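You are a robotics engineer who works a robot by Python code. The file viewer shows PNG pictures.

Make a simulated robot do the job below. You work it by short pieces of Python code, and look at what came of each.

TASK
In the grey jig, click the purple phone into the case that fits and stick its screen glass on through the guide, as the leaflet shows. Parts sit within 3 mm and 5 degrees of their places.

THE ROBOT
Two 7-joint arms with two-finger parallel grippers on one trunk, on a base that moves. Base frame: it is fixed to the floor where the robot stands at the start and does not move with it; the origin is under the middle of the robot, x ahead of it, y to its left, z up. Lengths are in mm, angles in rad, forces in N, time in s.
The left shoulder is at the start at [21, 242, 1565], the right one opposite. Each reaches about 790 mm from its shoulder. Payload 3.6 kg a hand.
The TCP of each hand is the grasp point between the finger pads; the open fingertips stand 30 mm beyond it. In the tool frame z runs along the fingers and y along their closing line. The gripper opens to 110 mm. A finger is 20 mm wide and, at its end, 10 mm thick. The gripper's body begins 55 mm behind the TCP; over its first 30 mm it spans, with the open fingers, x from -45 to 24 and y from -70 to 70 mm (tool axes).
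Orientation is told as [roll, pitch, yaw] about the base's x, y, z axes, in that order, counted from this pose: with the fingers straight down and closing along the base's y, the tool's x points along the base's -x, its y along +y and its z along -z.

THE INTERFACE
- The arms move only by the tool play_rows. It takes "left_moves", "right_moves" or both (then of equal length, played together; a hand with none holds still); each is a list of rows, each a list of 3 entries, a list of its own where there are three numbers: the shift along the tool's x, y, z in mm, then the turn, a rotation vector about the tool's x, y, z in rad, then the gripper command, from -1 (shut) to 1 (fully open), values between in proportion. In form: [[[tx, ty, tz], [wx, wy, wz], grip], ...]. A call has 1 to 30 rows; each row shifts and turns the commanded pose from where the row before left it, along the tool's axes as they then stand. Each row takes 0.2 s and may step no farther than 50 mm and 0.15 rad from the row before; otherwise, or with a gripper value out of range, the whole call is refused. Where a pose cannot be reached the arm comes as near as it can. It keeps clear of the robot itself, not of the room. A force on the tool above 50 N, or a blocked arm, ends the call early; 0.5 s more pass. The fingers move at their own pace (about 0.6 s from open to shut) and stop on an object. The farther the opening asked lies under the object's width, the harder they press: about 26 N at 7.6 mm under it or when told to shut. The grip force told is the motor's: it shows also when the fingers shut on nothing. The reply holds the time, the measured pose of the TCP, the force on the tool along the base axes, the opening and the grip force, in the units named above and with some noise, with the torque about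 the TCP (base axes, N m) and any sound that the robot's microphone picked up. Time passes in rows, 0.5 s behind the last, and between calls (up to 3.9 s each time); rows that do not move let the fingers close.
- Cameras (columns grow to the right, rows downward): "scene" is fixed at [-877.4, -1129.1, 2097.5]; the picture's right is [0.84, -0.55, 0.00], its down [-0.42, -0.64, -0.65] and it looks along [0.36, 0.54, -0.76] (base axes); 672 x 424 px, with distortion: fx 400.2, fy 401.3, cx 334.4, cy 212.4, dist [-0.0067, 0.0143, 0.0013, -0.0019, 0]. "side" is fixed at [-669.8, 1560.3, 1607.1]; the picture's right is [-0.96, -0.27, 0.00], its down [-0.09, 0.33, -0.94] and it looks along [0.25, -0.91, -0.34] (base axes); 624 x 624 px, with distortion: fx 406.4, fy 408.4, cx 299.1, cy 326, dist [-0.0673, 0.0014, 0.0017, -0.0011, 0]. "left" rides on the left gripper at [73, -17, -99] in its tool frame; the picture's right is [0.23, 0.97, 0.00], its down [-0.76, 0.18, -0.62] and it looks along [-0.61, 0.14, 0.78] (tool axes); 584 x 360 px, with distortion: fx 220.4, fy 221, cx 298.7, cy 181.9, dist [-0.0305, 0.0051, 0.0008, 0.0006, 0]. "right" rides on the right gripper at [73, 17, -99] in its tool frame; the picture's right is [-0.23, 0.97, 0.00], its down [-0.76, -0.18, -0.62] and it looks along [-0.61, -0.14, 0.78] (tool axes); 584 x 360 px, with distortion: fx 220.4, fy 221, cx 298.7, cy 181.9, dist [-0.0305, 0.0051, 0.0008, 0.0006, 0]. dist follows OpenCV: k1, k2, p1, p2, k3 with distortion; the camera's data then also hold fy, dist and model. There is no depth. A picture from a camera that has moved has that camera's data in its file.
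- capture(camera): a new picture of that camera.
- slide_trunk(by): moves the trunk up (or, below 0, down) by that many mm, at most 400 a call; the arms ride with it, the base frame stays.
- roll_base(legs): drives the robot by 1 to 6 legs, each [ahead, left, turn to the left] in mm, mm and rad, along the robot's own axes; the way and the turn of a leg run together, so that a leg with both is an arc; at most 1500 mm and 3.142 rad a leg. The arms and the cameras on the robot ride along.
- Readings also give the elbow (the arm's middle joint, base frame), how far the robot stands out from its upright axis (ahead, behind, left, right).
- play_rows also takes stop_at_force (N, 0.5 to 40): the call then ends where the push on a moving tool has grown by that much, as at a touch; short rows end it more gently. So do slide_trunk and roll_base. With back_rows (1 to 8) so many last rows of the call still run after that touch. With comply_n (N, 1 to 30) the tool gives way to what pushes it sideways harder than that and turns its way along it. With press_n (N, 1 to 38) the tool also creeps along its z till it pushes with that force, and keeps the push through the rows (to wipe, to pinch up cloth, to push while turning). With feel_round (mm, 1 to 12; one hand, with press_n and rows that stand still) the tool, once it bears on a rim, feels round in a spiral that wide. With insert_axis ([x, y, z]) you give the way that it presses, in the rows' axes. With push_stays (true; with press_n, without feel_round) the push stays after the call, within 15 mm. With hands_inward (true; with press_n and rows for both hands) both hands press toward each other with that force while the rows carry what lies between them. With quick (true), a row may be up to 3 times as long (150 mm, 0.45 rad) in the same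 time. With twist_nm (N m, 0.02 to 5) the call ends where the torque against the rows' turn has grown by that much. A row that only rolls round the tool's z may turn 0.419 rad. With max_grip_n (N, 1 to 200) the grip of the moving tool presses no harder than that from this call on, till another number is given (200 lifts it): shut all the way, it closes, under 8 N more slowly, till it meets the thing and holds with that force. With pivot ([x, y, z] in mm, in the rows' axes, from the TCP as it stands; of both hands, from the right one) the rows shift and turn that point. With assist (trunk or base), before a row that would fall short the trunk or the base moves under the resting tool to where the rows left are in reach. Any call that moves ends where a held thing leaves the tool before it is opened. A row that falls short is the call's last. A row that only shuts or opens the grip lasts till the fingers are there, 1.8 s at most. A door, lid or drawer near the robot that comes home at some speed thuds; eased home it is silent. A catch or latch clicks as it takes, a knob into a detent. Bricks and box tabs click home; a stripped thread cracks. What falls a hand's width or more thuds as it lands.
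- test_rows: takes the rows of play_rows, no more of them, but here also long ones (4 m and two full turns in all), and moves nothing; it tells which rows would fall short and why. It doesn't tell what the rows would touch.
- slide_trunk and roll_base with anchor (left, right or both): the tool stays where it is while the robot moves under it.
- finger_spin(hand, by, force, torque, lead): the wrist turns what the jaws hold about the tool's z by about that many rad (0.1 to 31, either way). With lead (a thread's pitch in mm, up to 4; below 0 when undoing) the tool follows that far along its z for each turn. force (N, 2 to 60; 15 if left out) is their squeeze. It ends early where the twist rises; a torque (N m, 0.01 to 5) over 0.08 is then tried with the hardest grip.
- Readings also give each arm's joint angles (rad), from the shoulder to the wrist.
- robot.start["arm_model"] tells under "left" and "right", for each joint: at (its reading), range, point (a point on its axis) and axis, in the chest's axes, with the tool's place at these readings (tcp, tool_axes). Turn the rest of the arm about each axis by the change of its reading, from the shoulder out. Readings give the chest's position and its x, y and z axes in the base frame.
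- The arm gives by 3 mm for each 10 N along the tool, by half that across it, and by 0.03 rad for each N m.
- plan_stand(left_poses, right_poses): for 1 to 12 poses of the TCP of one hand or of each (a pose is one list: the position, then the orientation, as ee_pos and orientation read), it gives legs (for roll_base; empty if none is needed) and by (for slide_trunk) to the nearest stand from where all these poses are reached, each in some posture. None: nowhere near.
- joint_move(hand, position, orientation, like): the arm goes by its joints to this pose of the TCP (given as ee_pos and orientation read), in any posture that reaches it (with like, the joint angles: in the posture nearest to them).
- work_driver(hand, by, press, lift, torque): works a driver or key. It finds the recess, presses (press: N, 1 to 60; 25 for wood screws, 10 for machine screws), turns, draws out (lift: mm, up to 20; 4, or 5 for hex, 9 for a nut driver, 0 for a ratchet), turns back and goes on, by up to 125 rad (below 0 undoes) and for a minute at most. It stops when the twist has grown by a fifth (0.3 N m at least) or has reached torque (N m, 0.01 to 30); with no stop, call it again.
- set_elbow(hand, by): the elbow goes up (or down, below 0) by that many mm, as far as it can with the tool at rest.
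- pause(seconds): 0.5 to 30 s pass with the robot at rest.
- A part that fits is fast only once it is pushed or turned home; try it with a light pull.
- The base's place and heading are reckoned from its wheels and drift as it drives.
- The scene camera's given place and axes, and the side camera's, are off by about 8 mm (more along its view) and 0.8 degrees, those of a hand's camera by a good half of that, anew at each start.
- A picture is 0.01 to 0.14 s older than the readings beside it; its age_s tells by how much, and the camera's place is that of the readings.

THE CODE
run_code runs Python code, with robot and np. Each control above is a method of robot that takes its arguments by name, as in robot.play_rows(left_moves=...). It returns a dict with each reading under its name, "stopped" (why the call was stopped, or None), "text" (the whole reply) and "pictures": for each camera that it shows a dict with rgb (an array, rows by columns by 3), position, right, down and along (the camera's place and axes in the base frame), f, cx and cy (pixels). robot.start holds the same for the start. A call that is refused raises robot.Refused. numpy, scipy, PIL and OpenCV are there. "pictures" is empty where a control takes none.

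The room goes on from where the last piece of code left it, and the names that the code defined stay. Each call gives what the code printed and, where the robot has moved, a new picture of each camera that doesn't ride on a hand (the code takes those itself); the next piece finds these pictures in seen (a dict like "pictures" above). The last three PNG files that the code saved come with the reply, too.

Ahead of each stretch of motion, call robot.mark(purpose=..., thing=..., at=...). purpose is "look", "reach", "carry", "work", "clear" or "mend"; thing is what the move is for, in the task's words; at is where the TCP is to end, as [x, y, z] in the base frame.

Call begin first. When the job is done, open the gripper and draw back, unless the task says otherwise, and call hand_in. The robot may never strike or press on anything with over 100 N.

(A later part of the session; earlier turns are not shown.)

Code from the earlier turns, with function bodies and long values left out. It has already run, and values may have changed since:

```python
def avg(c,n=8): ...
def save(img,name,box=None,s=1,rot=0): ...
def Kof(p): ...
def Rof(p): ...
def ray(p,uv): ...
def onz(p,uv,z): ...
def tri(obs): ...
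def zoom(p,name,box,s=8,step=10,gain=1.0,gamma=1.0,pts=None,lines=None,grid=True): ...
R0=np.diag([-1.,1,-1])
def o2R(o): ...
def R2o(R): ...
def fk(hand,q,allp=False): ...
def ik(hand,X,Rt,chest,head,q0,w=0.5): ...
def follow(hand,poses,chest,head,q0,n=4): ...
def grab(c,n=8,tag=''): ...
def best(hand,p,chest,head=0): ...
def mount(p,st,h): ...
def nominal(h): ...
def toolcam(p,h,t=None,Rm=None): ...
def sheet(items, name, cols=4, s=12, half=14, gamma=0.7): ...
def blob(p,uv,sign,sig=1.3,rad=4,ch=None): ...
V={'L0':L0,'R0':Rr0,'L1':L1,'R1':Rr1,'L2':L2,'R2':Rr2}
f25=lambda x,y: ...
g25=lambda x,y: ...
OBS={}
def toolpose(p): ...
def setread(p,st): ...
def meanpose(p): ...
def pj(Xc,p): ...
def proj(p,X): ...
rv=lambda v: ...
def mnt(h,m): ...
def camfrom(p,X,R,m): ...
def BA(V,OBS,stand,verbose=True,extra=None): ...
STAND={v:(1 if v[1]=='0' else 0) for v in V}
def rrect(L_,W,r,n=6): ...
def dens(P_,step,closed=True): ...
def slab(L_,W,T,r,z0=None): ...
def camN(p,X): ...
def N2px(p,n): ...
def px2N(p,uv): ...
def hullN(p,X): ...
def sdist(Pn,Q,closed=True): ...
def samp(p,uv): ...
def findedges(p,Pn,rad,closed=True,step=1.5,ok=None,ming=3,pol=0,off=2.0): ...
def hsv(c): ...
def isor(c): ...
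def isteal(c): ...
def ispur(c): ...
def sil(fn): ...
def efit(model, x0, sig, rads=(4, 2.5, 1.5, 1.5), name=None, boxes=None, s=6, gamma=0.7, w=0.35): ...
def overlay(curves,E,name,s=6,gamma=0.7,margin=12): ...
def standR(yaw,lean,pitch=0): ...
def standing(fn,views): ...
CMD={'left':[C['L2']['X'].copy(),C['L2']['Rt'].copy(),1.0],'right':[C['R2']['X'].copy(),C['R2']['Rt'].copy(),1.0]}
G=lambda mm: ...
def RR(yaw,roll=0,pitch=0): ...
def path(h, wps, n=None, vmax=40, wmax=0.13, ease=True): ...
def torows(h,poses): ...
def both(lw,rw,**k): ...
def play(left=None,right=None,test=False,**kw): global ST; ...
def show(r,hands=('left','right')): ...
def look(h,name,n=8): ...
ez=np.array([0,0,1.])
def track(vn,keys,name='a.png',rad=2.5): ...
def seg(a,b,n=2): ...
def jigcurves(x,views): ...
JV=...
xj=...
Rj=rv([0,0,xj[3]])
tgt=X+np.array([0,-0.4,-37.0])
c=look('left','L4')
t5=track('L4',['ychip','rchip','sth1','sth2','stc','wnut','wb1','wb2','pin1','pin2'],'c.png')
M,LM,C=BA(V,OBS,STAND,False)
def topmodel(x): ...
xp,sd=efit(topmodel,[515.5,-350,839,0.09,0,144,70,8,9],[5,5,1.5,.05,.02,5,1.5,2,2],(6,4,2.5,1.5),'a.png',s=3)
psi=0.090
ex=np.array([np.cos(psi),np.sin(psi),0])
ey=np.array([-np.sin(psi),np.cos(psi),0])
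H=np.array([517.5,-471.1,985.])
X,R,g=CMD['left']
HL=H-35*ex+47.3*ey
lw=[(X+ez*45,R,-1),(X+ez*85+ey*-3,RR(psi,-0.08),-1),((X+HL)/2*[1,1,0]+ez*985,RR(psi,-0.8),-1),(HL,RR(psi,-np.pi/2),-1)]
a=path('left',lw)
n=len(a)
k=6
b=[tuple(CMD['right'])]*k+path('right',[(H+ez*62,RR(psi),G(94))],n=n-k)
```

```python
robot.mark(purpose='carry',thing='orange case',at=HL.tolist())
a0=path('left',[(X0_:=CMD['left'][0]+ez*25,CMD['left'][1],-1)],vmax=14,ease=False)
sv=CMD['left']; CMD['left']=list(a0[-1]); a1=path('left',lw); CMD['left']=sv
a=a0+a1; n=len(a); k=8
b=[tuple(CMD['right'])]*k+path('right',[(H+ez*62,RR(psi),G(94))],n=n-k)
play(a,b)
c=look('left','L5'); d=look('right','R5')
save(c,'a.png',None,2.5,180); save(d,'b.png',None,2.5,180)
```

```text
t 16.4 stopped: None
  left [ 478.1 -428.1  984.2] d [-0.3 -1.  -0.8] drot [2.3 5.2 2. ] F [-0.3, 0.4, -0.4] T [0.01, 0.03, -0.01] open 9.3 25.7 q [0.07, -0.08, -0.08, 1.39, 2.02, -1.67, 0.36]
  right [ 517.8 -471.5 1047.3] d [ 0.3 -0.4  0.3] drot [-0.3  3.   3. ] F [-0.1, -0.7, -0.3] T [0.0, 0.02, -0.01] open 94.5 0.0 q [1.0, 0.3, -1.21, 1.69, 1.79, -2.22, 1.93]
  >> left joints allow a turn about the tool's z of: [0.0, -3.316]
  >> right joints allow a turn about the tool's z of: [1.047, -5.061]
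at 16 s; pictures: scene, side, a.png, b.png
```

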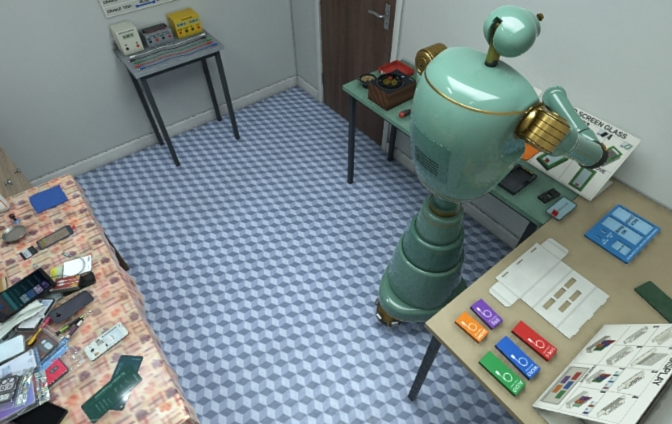

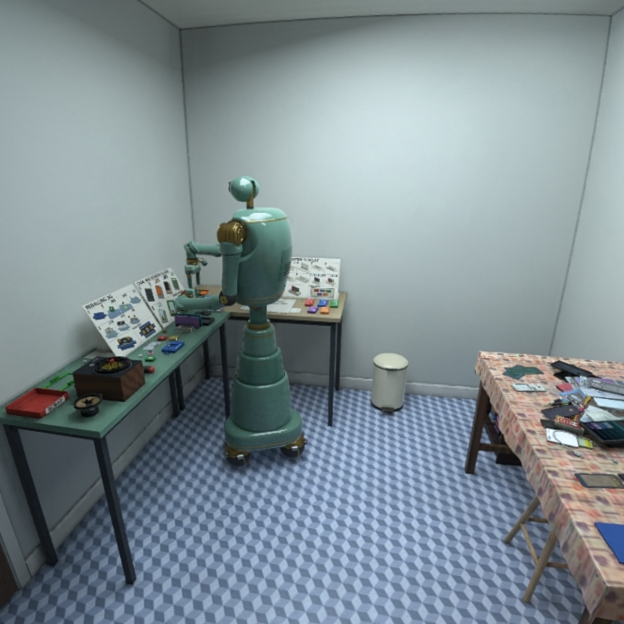

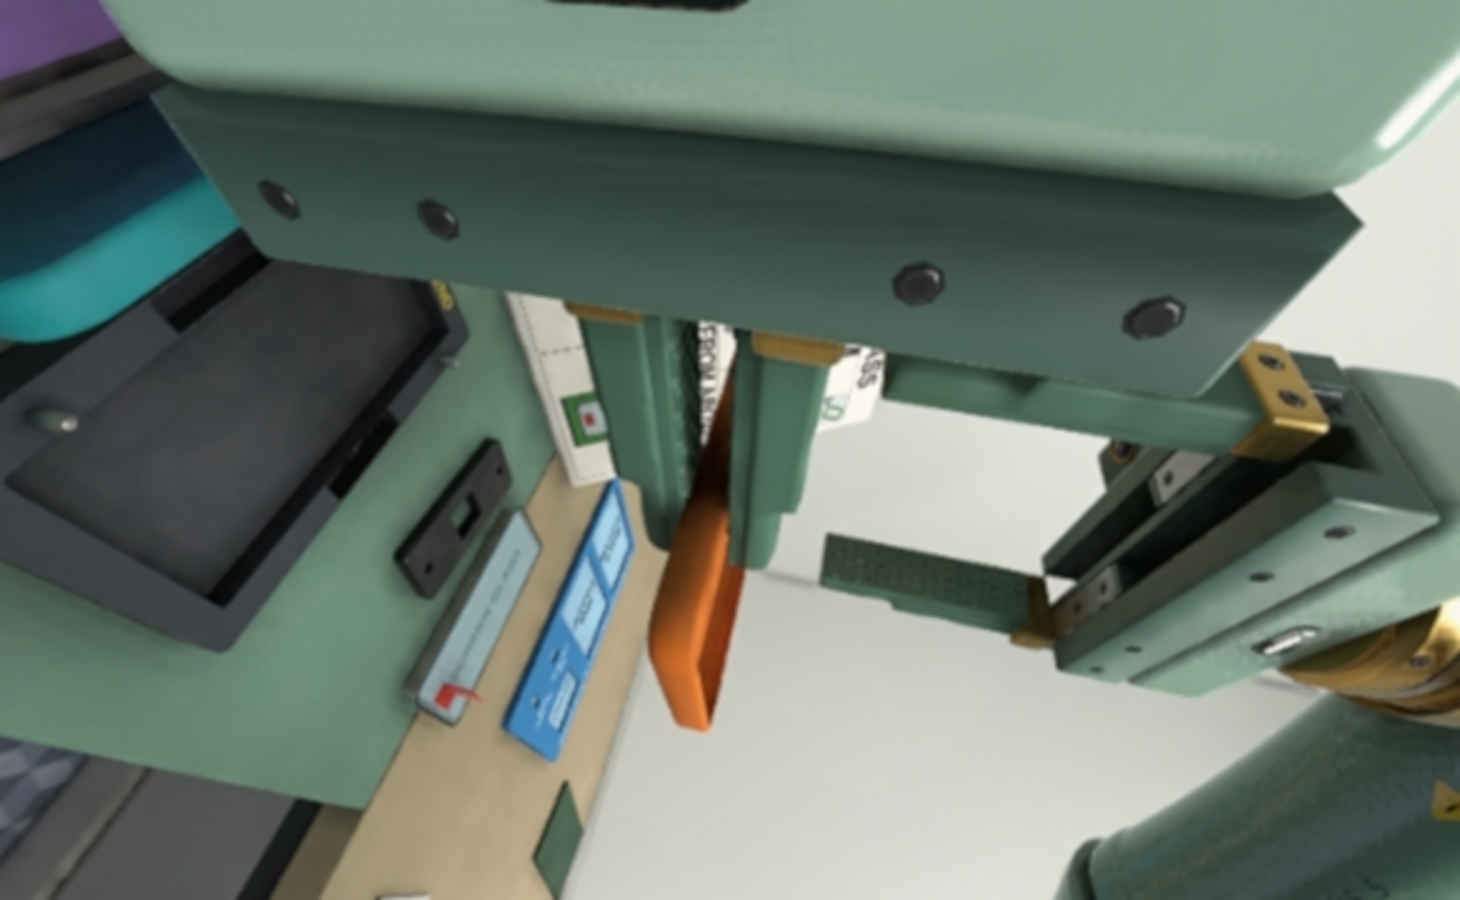

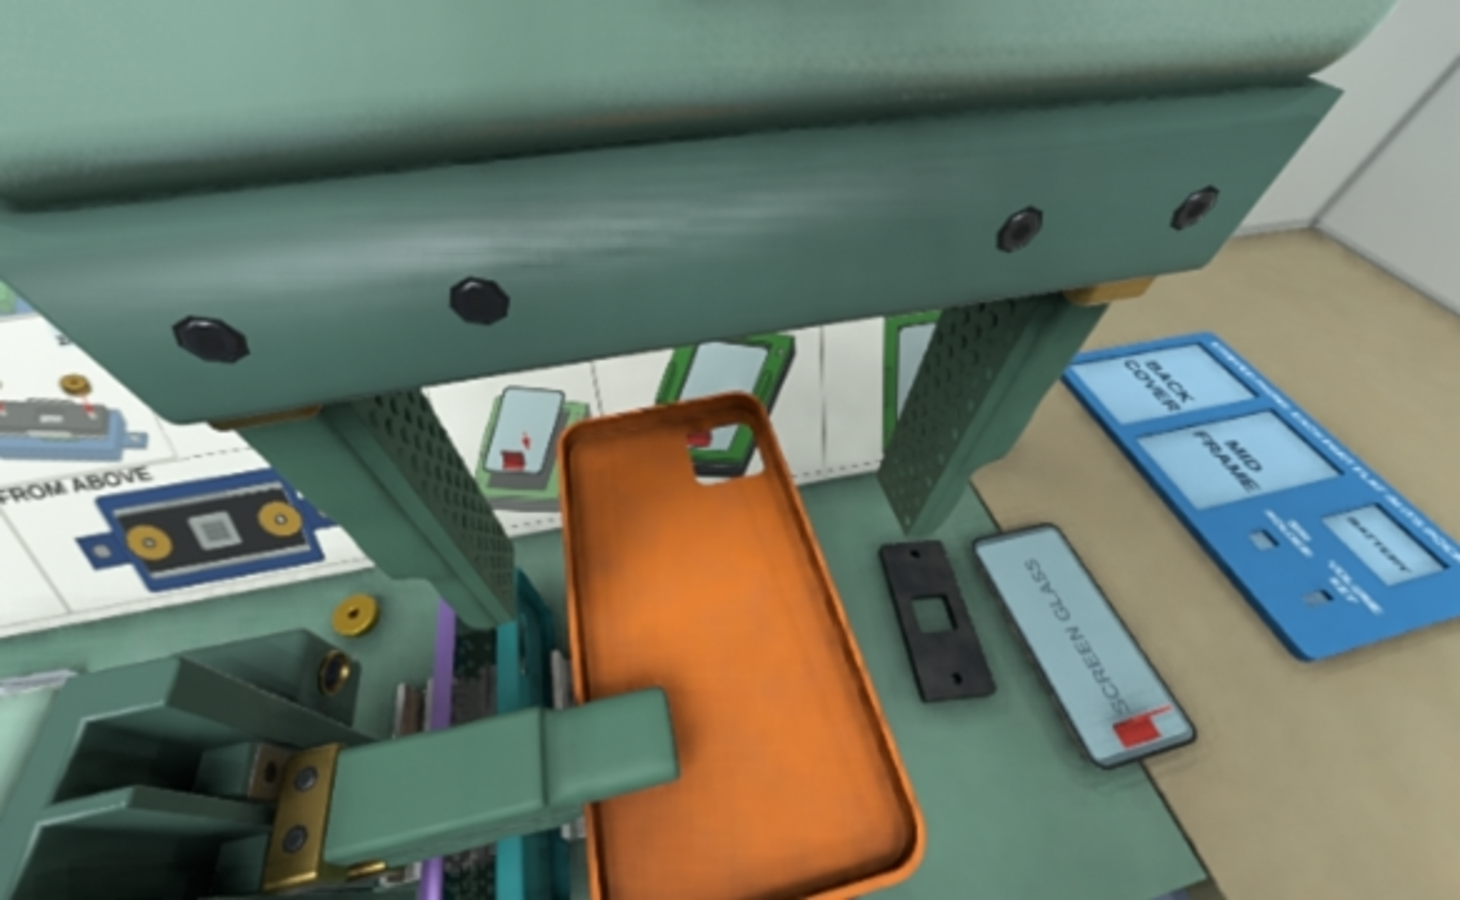

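```python
Dn=avg('side',20); zoom(Dn,'a.png',(165,305,215,340),24,gamma=0.6,step=5)
t6=track('R5',['hole1','hole2','ynut','sim'],'b.png'); print(t6)
t7=track('L5',['hole1','hole2','pin1','pin2','pfr','nrn','nrf','nln'],'c.png'); print(t7)
```

```text
{'hole1': (np.float64(200.46664457552183), np.float64(88.1082705561323)), 'hole2': (np.float64(217.406092949281), np.float64(138.12170388985336)), 'ynut': (np.float64(442.01332916121765), np.float64(113.85845622139792)), 'sim': (np.float64(79.67190194898944), np.float64(142.09568007076214))}
{'hole1': (np.float64(411.8983917290859), np.float64(132.1896582913681)), 'hole2': (np.float64(382.8967800925579), np.float64(171.4889260603533)), 'pin1': (np.float64(558.6286107159103), np.float64(191.0117178202927)), 'pin2': (np.float64(400.6384244116725), np.float64(214.3132488241671)), 'pfr': (np.float64(405.66812838135), np.float64(229.10609571501794)), 'nrn': (np.float64(449.35770165328154), np.float64(161.42917660198236)), 'nrf': (np.float64(425.29965542524246), np.float64(191.50052614226064)), 'nln': (np.float64(525.3197695016066), np.float64(241.51012088480678))}
at 16 s; pictures: a.png, b.png, c.png
```

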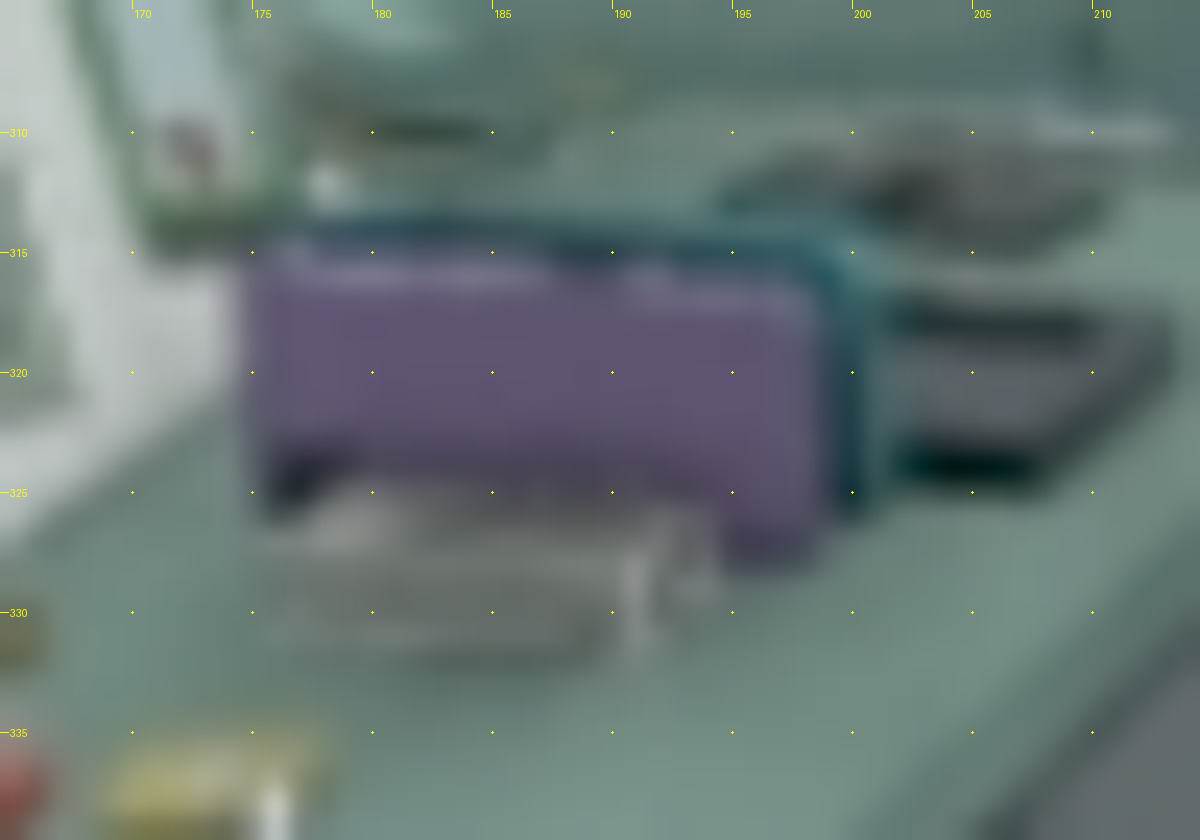

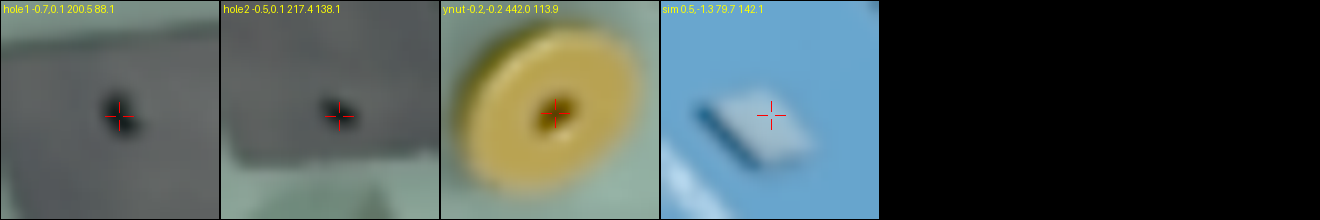

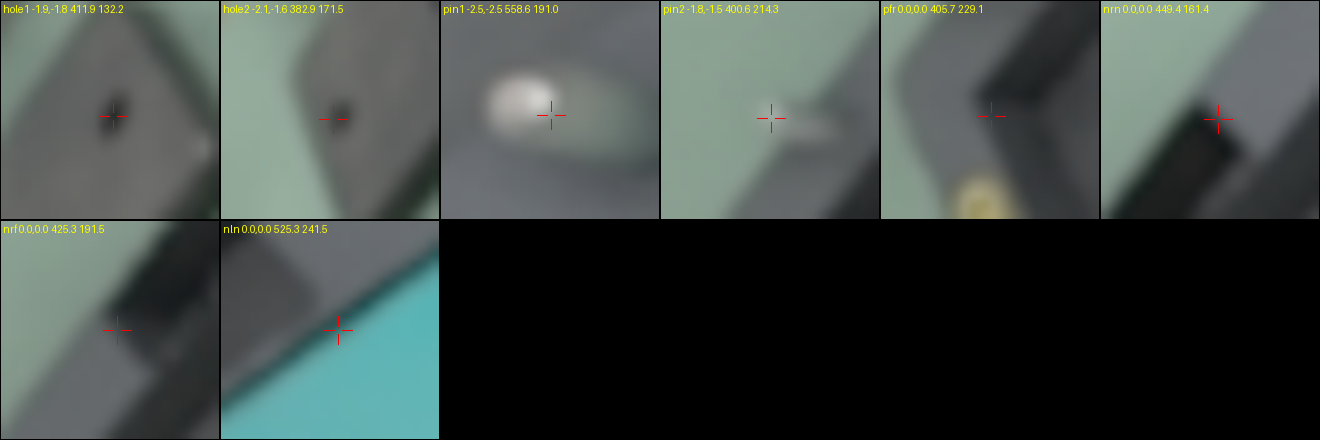

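```python
for k in ['hole1','hole2','ynut']: OBS[k]['R5']=t6[k]
OBS['sim']['R5']=(78.8,143.4)
OBS['hole1']['L5']=(412.0,132.2);OBS['hole2']['L5']=(383.5,171.2);OBS['pin2']['L5']=t7['pin2'];OBS['pin1']['L5']=(556.0,189.8)
OBS['pfr']['L5']=(403.7,227.2);OBS['nrn']['L5']=(447.5,159.6);OBS['nrf']['L5']=(423.8,190.0)
M,LM,C=BA(V,OBS,STAND)
def flatR(yaw,roll,pitch): return rv([0,0,yaw])@rv([0,pitch,0])@rv([roll,0,0])
def held(fn,views):
    def model(x):
        X=slab(*x[6:10])@flatR(*x[3:6]).T+x[:3]
        return [(C[v],hullN(C[v],X),True,dict(ok=sil(fn))) for v in views]
    return model
xh,sd=efit(held(isor,['R5','L5']),[517,-472,984,0.092,0,0,148.5,74.5,10.5,10],[3,3,3,.03,.03,.03,2,2,1,2],(5,3,2,1.5),'a.png',s=4)
print(xh*[1,1,1,1000,1000,1000,1,1,1,1],sd*[1,1,1,1000,1000,1000,1,1,1,1])
print('in right tool',C['R5']['Rt'].T@(xh[:3]-C['R5']['X']),C['R5']['X'],R2o(C['R5']['Rt'])*1000)
print('in left tool',C['L5']['Rt'].T@(xh[:3]-C['L5']['X']),C['L5']['X'],R2o(C['L5']['Rt'])*1000)
```

```text
left [-3.   0.7  3.7] [-1.9  2.  -9.3] [ 0.1 -0.3 -0.2  0.1 -0.   0.4  0.2 -0.3]
right [-8.7 -2.1  6.5] [ 0.9  1.  -1. ] [-0.   0.1  0.  -0.  -0.2 -0.1  0.1  0.1]
fg [-0.3  0.8 -0.4] drift [[-1.2  4.2  3.8]]
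L0 [-0.1  0.1 -0.2  0.6  0.3 -0.2]
R0 [ 0.1 -0.  -0.4 -1.1 -0.   0.2]
L1 [-0.1  0.1  1.8 -0.7 -0.  -0.8]
R1 [-0.1  0.7  0.1  0.6  0.  -0.2]
L2 [ 0.1 -1.4  0.1 -1.3 -0.   0.9]
R2 [-0.3 -0.1 -0.4  0.2  0.1 -0.4]
L3 [-0.1  0.3  0.2  1.2 -0.1  0.5]
R3 [ 0.1 -0.1 -0.3  0.2 -0.   0.6]
L4 [-0.1 -0.6  0.   0.1  0.  -0.3]
L5 [ 0.4  0.5 -0.4  0.1 -0.1  0.2]
R5 [ 0.1  0.2 -0.1  0.1 -0.  -0.2]
hole1 [ 521.8 -616.6  808.8] 0.55
hole2 [ 602.  -620.6  809. ] 0.42
ynut [ 606.6 -262.   812.5] 0.29
ychip [ 504.  -187.1  810.5] 0.44
rchip [ 563.1 -170.1  812. ] 0.18
gchip [467.7  71.6 810.9] 0.06
sth1 [ 568.1 -119.8  800.3] 0.19
sth2 [564.9 -40.7 800.4] 0.12
stc [566.8 -80.2 800. ] 0.36
wnut [539.5  52.2 806.7] 0.19
wb1 [632.6 192.6 814.4] 0.10
wb2 [629.9 222.  814.6] 0.24
pin1 [ 453.  -431.9  828.3] 0.53
pin2 [ 580.7 -510.9  828.7] 0.52
sim [ 578.3 -868.9  806. ] 0.53
pfl [ 588.1 -426.5  818.1] 0.27
pfr [ 595.3 -503.   817.9] 0.38
nrn [ 500.1 -523.8  818.1] 0.64
nrf [ 542.9 -519.7  818.7] 0.47
nln [ 490.6 -422.7  820.3] 0.26
nlf [ 533.1 -419.2  820.6] 0.31
n [180, 159] med |res| 0.15
[ 516.6 -468.6  985.3   91.8  -50.8    2.2  148.4   75.6    8.2   11. ] [0.2 0.1 0.1 1.6 4.1 2.2 0.4 0.2 0.3 0.4]
in right tool [ 0.9  3.2 62.1] [ 517.9 -471.6 1047.4] [-1.5  2.3 92. ]
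in left tool [-34.3  -1.4  45.2] [ 478.3 -426.7  984.2] [-1568.2     4.7    91.9]
at 16 s; pictures: a.png
```

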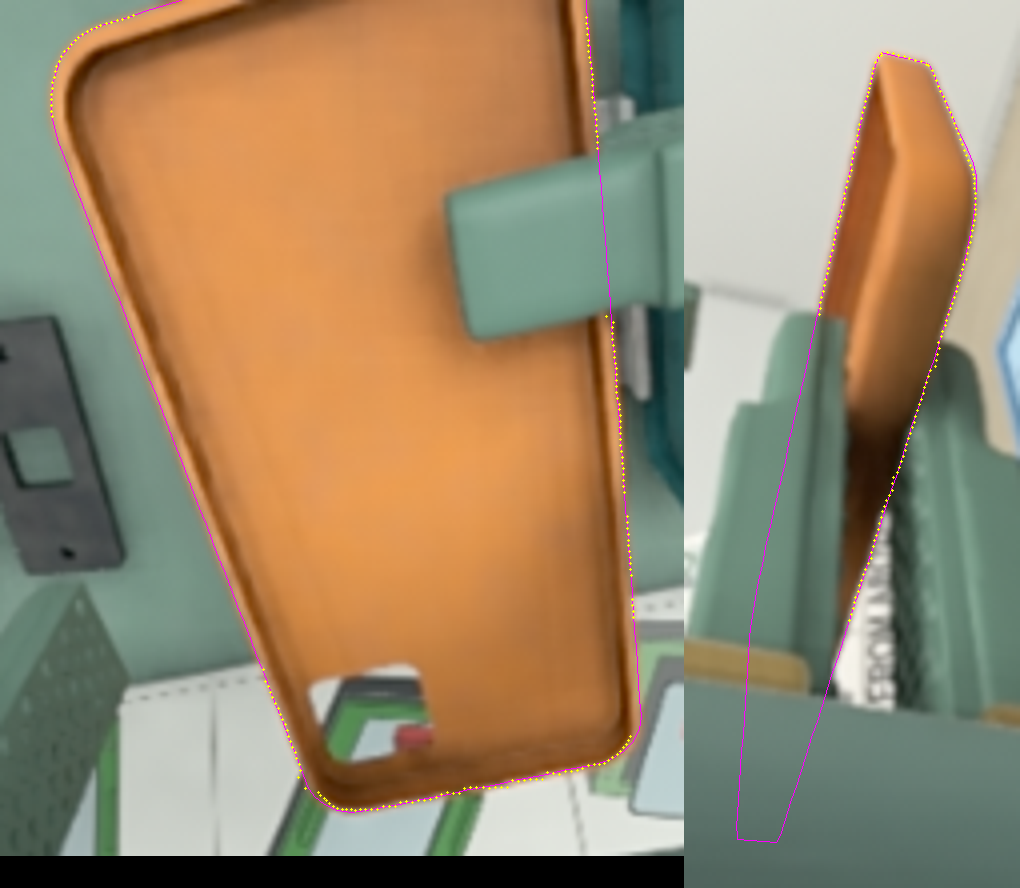

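```python
def rslab(L_,W,T,r,fb,ft):
    out=[]
    for a in np.radians([0,30,60,90]):
        i=fb*(1-np.sin(a)); o=rrect(L_-2*i,W-2*i,max(r-i,.5)); out.append(np.c_[o,np.full(len(o),-T/2+fb*(1-np.cos(a)))])
    for a in np.radians([0,45,90]):
        i=ft*(1-np.sin(a)); o=rrect(L_-2*i,W-2*i,max(r-i,.5)); out.append(np.c_[o,np.full(len(o),T/2-ft*(1-np.cos(a)))])
    return np.concatenate(out)
def loose(fn): 
    def ok(a,b,q):
        h,s,v=hsv(b); return fn(a)&~((h>8)&(h<40)&(s>0.55))
    return ok
def notfinger(a,b,q):
    h,s,v=hsv(a); return (h>8)&(h<40)&(s>0.4)&(hsv(b)[0]>40)
def m2(x):
    X=rslab(*x[6:12])@flatR(*x[3:6]).T+x[:3]
    return [(C[v],hullN(C[v],X),True,dict(ok=notfinger,off=2.5)) for v in ['R5','L5']]
xh,sd=efit(m2,[516.6,-469,985,0.092,0,0,148.5,75,10.5,11,2.5,0.6],[3,3,3,.03,.06,.03,2,2,1,2,1.5,.4],(5,3,2,1.5),'a.png',s=4)
print(xh*[1,1,1,1000,1000,1000,1,1,1,1,1,1],sd*[1,1,1,1000,1000,1000,1,1,1,1,1,1])
zoom(C['L5'],'b.png',(265,55,345,235),7,gamma=0.6)
zoom(C['L4'],'c.png',(265,55,345,235),7,gamma=0.6)
```

```text
n [166, 155] med |res| 0.12
[ 516.4 -468.7  984.9   93.3  -33.4    1.8  148.3   75.6   10.3   11.3    3.1    0.6] [0.2 0.1 0.1 1.9 5.  2.3 0.4 0.3 0.5 0.5 0.7 0.4]
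at 16 s; pictures: a.png, b.png, c.png
```

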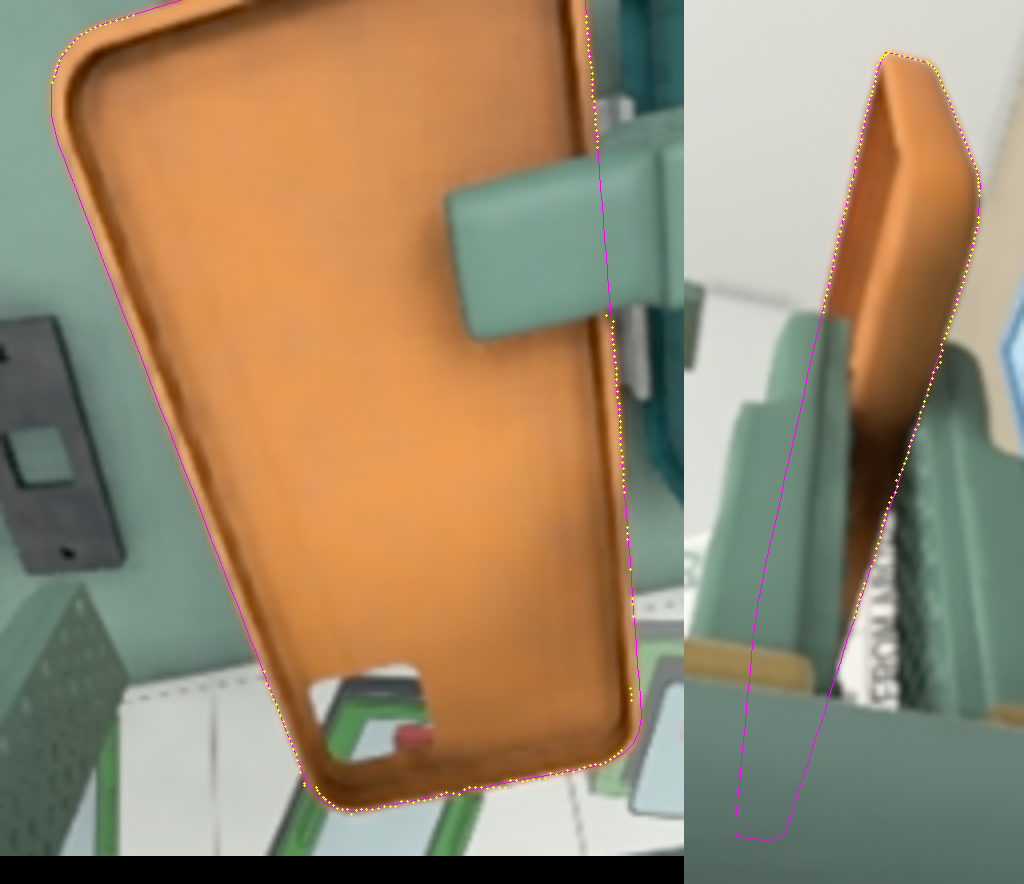

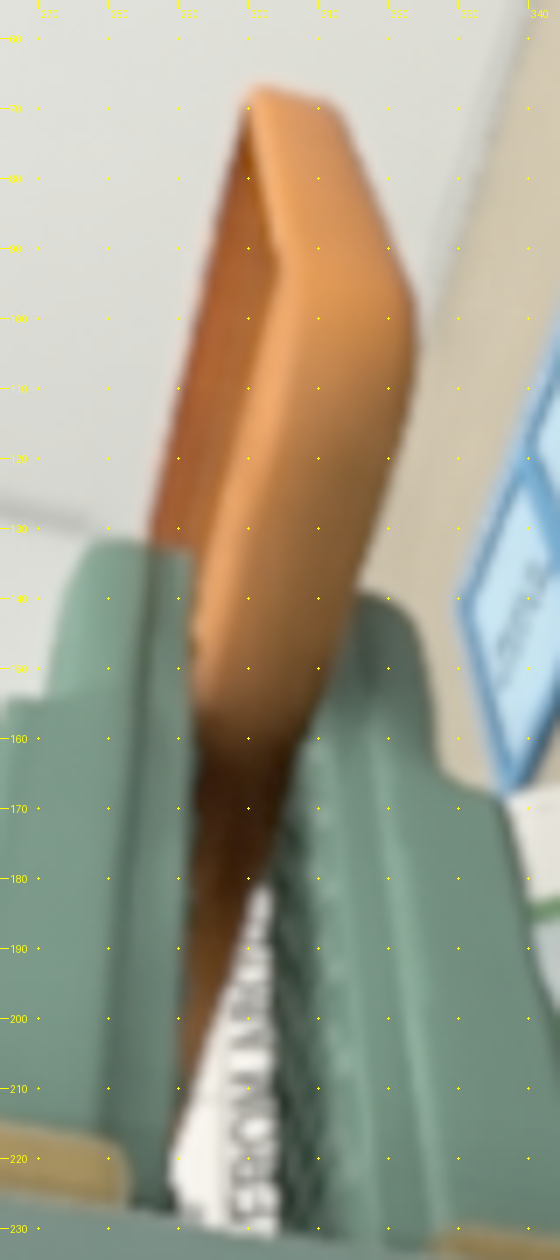

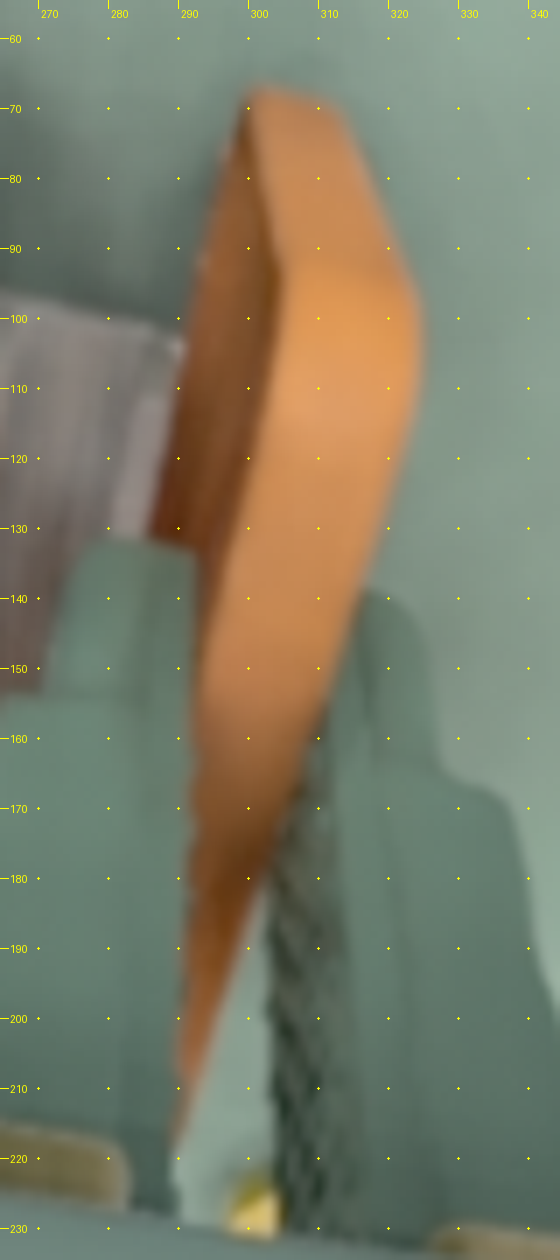

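```python
def tcam(p): return toolcam(p,p['cam'],*mnt(p['cam'],M[p['cam']]))
def edgepts(p,a,b,rad=2.5,**kw):
    return findedges(p,px2N(p,[a,b]),rad,False,**kw)
tc=tcam(V['L4'])
for nm,(a_,b_),z in [('near rim',((303.3,106),(294,143)),9.5),('far rim',((297.5,77),(286,129)),82.5),('near back',((323.5,114),(303,178)),8.5)]:
    for vn in('L4','L5'):
        e=edgepts(V[vn],a_,b_); Pt=np.array([onz(tc,u,z) for u in e]); co=np.polyfit(Pt[:,0],Pt[:,1],1)
        print(nm,vn,len(e),'y at x=0: %.2f slope %.4f'%(co[1],co[0]),Pt[[0,-1],0])
# finger inner faces
for nm,(a_,b_) in [('f-',((292.3,135),(289,222))),('f+',((313,165),(316,228)))]:
    e=edgepts(V['L4'],a_,b_); Pt=[]
    for u in e:
        d=ray(tc,u); o=tc['position']; Pt.append(o+d*(9.7-o[0])/d[0])
    Pt=np.array(Pt); print(nm,np.polyfit(Pt[:,2],Pt[:,1],1)*[1000,1],Pt[[0,-1],2])
```

```text
near rim L4 27 y at x=0: -4.34 slope -0.0149 [34.8 14.4]
near rim L5 27 y at x=0: -6.07 slope -0.0044 [34.8 14.4]
far rim L4 37 y at x=0: -7.61 slope -0.0109 [ 30.5 -12.7]
far rim L5 37 y at x=0: -7.39 slope 0.0000 [ 30.5 -12.7]
near back L4 44 y at x=0: 5.19 slope -0.0004 [33.6 -6.7]
near back L5 41 y at x=0: 5.22 slope -0.0057 [33.6 -5.3]
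f- [ 2.9 -4.8] [ 28.  -41.5]
f+ [12.4  5.8] [ -0.8 -40.9]
at 16 s; pictures: none, as the robot has not moved
```

```python
cen=xh[:3].copy()
# left: roll about the case's centre
XL,RL,_=CMD['left']; dR=rv(ex*0.034); piv=XL+(cen-C['L5']['X'])
lw=[(piv+dR@(XL-piv),dR@RL,-1)]
XR,RRr,_=CMD['right']
want=cen+ez*(5.2-6.5+29.6)
dRr=RR(0.092)@C['R5']['Rt'].T
tR=XR+(want-C['R5']['X']); Rt_=dRr@RRr
print(want,tR)
robot.mark(purpose='reach',thing='orange case',at=want.tolist())
b=path('right',[(XR+(tR-XR)*[1,1,.5],Rt_,G(90)),(tR,Rt_,G(86))],n=4)
a=path('left',lw,n=2,ease=False); a+=[a[-1]]*2
play(a,b)
c=look('left','L6'); d=look('right','R6')
save(c,'a.png',None,2.5,180); save(d,'b.png',None,2.5,180)
```

```text
[ 516.4 -468.7 1013.2] [ 516.1 -468.2 1012.8]
t 17.9 stopped: None
  left [ 478.3 -426.5  986.4] d [-0.1  0.6 -0.1] drot [-7.3  0.3  2. ] F [-0.5, 0.5, -0.1] T [0.01, 0.01, 0.0] open 9.3 26.3 q [0.06, -0.07, -0.09, 1.42, 2.0, -1.66, 0.39]
  right [ 516.4 -468.1 1011.9] d [ 0.3  0.1 -0.9] drot [4.3 1.7 2. ] F [-0.4, 0.1, 1.0] T [0.02, -0.03, -0.01] open 86.3 0.1 q [0.92, 0.28, -1.2, 1.64, 1.66, -2.14, 1.84]
  >> left joints allow a turn about the tool's z of: [0.175, -3.316]
  >> right joints allow a turn about the tool's z of: [1.047, -4.712]
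at 18 s; pictures: scene, side, a.png, b.png
```

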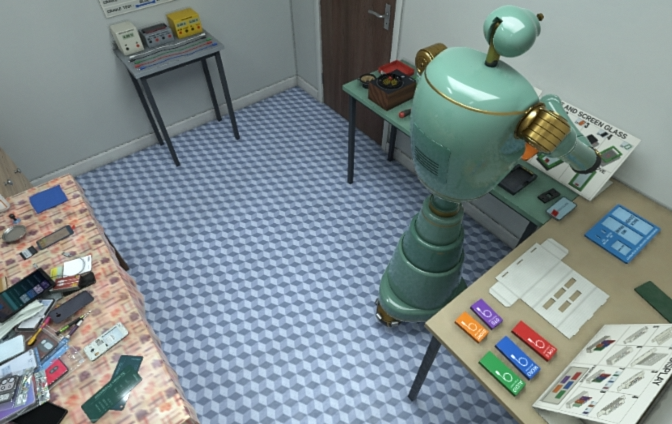

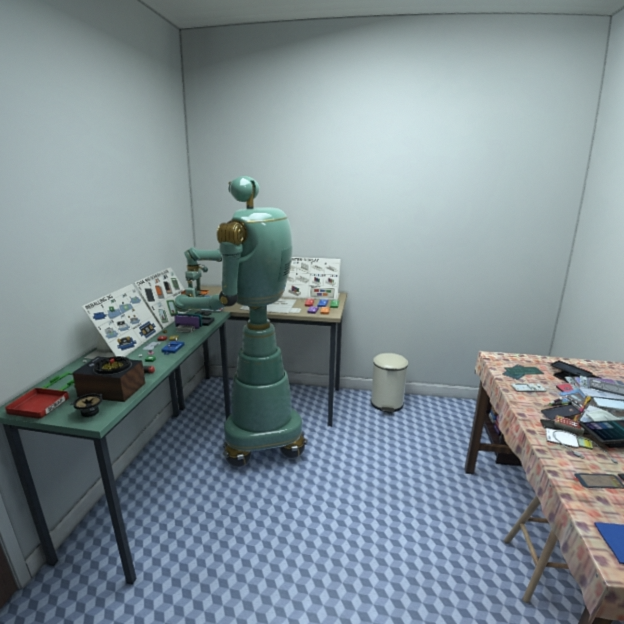

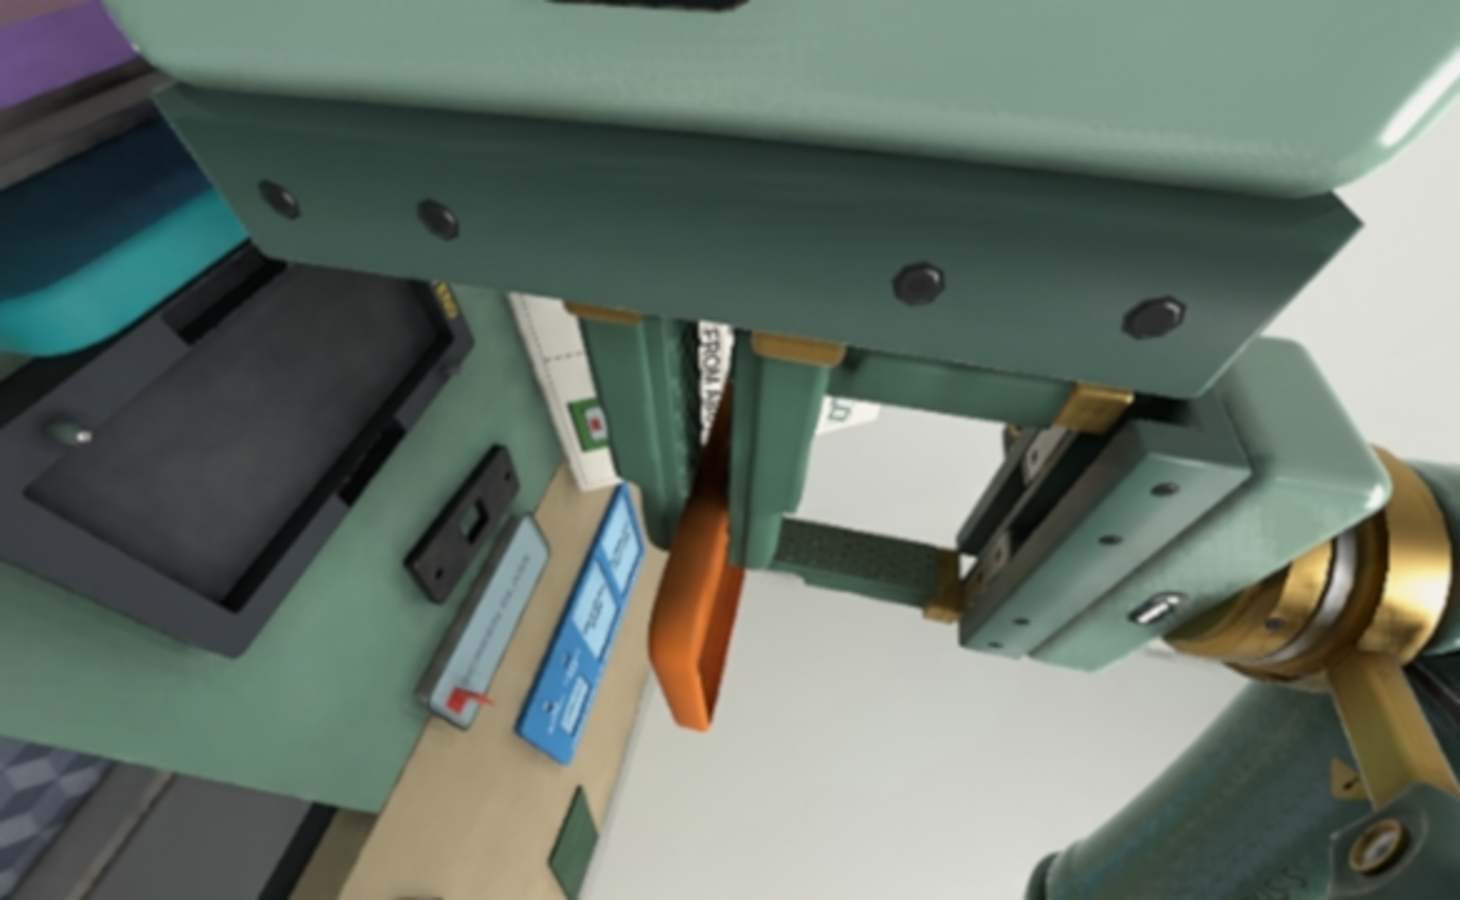

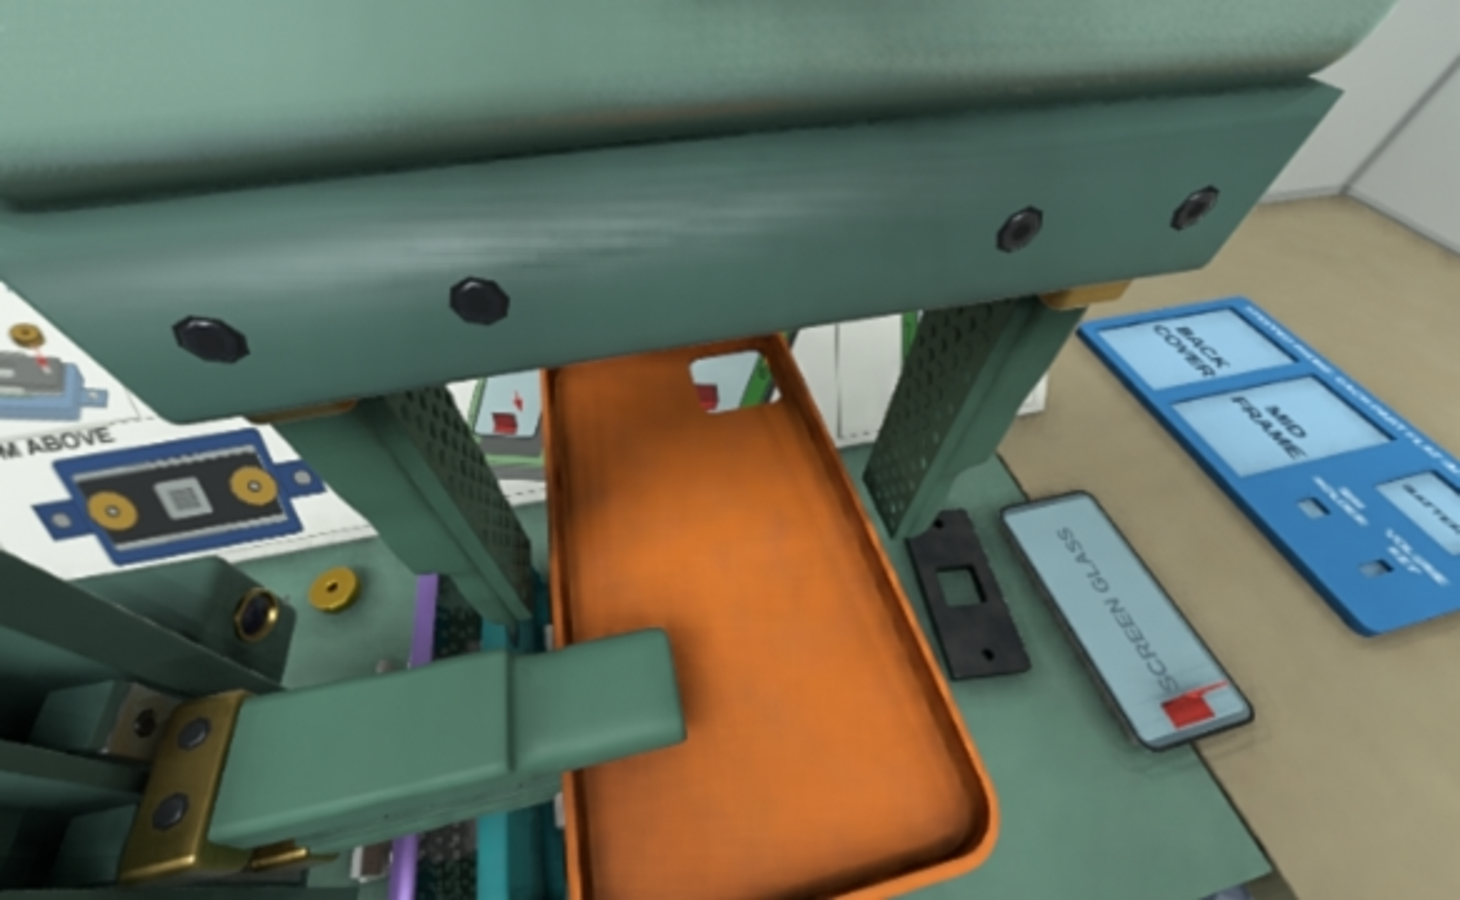

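```python
CASE=xh[6:12].copy()
def intool(vn,dims,ok,x0=[0,0,28,0,0,0],name='a.png',sig=[3,3,3,.03,.03,.03],rads=(5,3,2,1.5),off=2.5):
    # pose of a flat part in an upright tool frame (x ahead, y left, z up, origin TCP)
    p=V[vn]; cam=camfrom(p,np.zeros(3),R0,M[p['cam']]); Xs=rslab(*dims)
    def m(x): return [(cam,hullN(cam,Xs@flatR(*x[3:6]).T+x[:3]),True,dict(ok=ok,off=off))]
    x,sd=efit(m,x0,sig,rads,name,s=4); k=[1,1,1,1000,1000,1000]; print('xyz yaw roll pitch',x*k,'sd',sd*k); return x
xc=intool('R6',CASE,notfinger,[0,0,-28.3,0,0,0])
```

```text
n [279] med |res| 0.11
xyz yaw roll pitch [  0.1   0.4 -27.2  -0.6 -26.2   4.5] sd [ 0.1  0.4  0.7  0.9 60.8  2.5]
at 18 s; pictures: a.png
```

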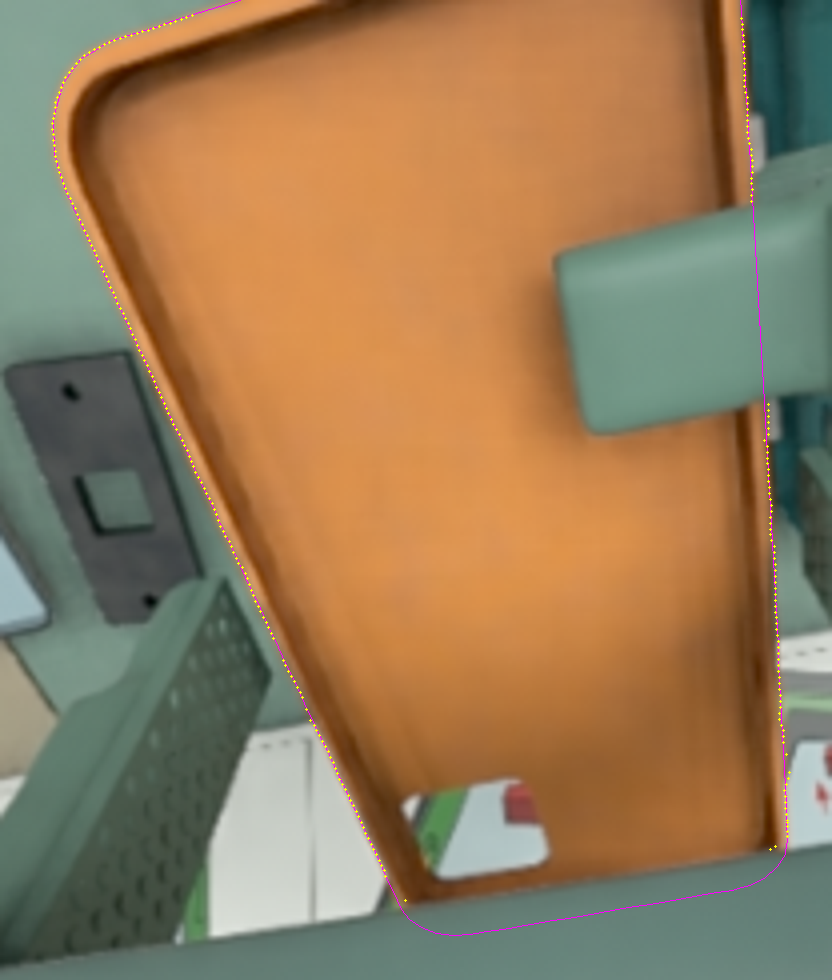

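```python
X,R,g=CMD['right']
play(right=[(X,R,G(76)),(X,R,G(70)),(X,R,G(62)),(X,R,G(62))]);
```

```text
t 20.9 stopped: None
  left [ 478.3 -426.7  986.6] d [-0.1  0.4  0.1] drot [-8.2 -0.7  2. ] F [0.6, -0.5, 0.6] T [-0.01, -0.09, -0.03] open 9.3 25.4 q [0.06, -0.07, -0.09, 1.42, 2.0, -1.66, 0.39]
  right [ 516.  -468.1 1011.9] d [-0.1  0.1 -0.9] drot [ 0.6 -1.7  3. ] F [0.3, 0.3, 0.8] T [0.07, 0.08, 0.0] open 75.3 25.8 q [0.92, 0.28, -1.21, 1.64, 1.65, -2.14, 1.84]
  >> left_mean force: [-0.39, 0.4, -0.72]
  >> right_mean force: [0.32, -0.39, 0.15]
  >> right joints allow a turn about the tool's z of: [1.047, -4.712]
at 21 s; pictures: scene, side
```

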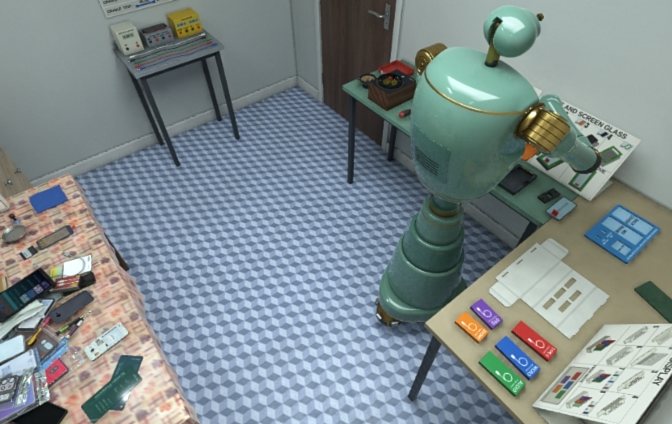

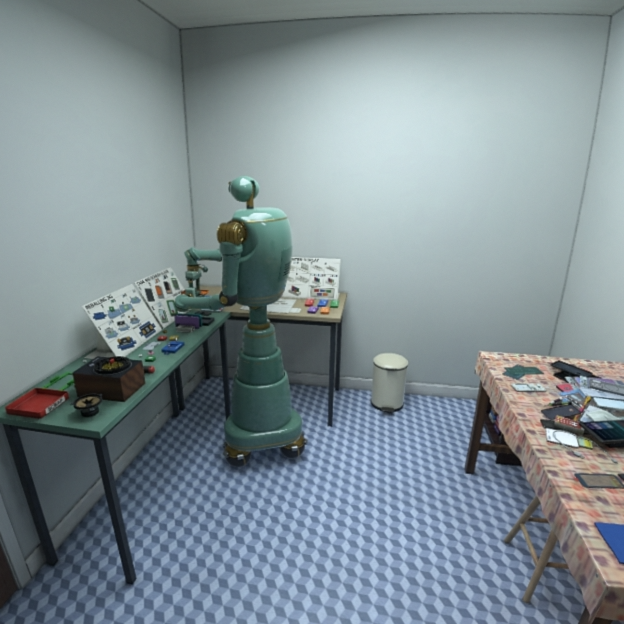

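```python
xj,sd=efit(lambda x:jigcurves(x,{k:v.replace(' nfL nfR','') for k,v in JV.items()}),xj+[-.5,0,1.7,0,0,0,0,0,0,0,0],[3,3,3,.02,4,4,4,4,4,4,3],(2,1.5,1.2))
print(xj*[1,1,1,1000,1,1,1,1,1,1,1])
XL,RL,_=CMD['left']; XR,RRr,gr=CMD['right']
a0=[(XL,RL,G(22)),(XL,RL,G(28))]
sv=CMD['left']; CMD['left']=list(a0[-1])
a1=path('left',[(XL+ey*38,RL,G(28)),(np.array([473,-330,980.]),RR(psi,-0.95),G(28)),(np.array([474,-280,955.]),RR(psi),G(26))]); CMD['left']=sv
robot.mark(purpose='clear',thing='orange case',at=[474,-280,955])
a=a0+a1; k=10
play(left=a[:k],test=True)
hov=np.array([xj[0],xj[1],861.])
b=[tuple(CMD['right'])]*k+path('right',[(hov,RRr,gr)],n=len(a)-k)
print(len(a),[np.round(p[0]) for p in a[k-1:k+2]])
r=play(a,b,test=True)
```

```text
n [48, 38, 18, 133, 53, 45, 19, 67, 37, 16, 15, 10, 12, 10, 11, 36, 25, 13, 31, 30, 26, 10, 6, 7, 7, 8, 39, 34, 20, 45, 36, 15, 14, 13, 9, 10, 9, 10, 23, 30, 40, 7, 8, 17, 18] med |res| 0.10
[ 517.  -471.3  817.9   89.1  176.2  104.3  151.5   77.4   10.1    0.2   43.5]
every row is in reach
18 [array([ 473., -322.,  978.]), array([ 473., -314.,  976.]), array([ 473., -307.,  973.])]
every row is in reach
at 21 s; pictures: scene, side
```

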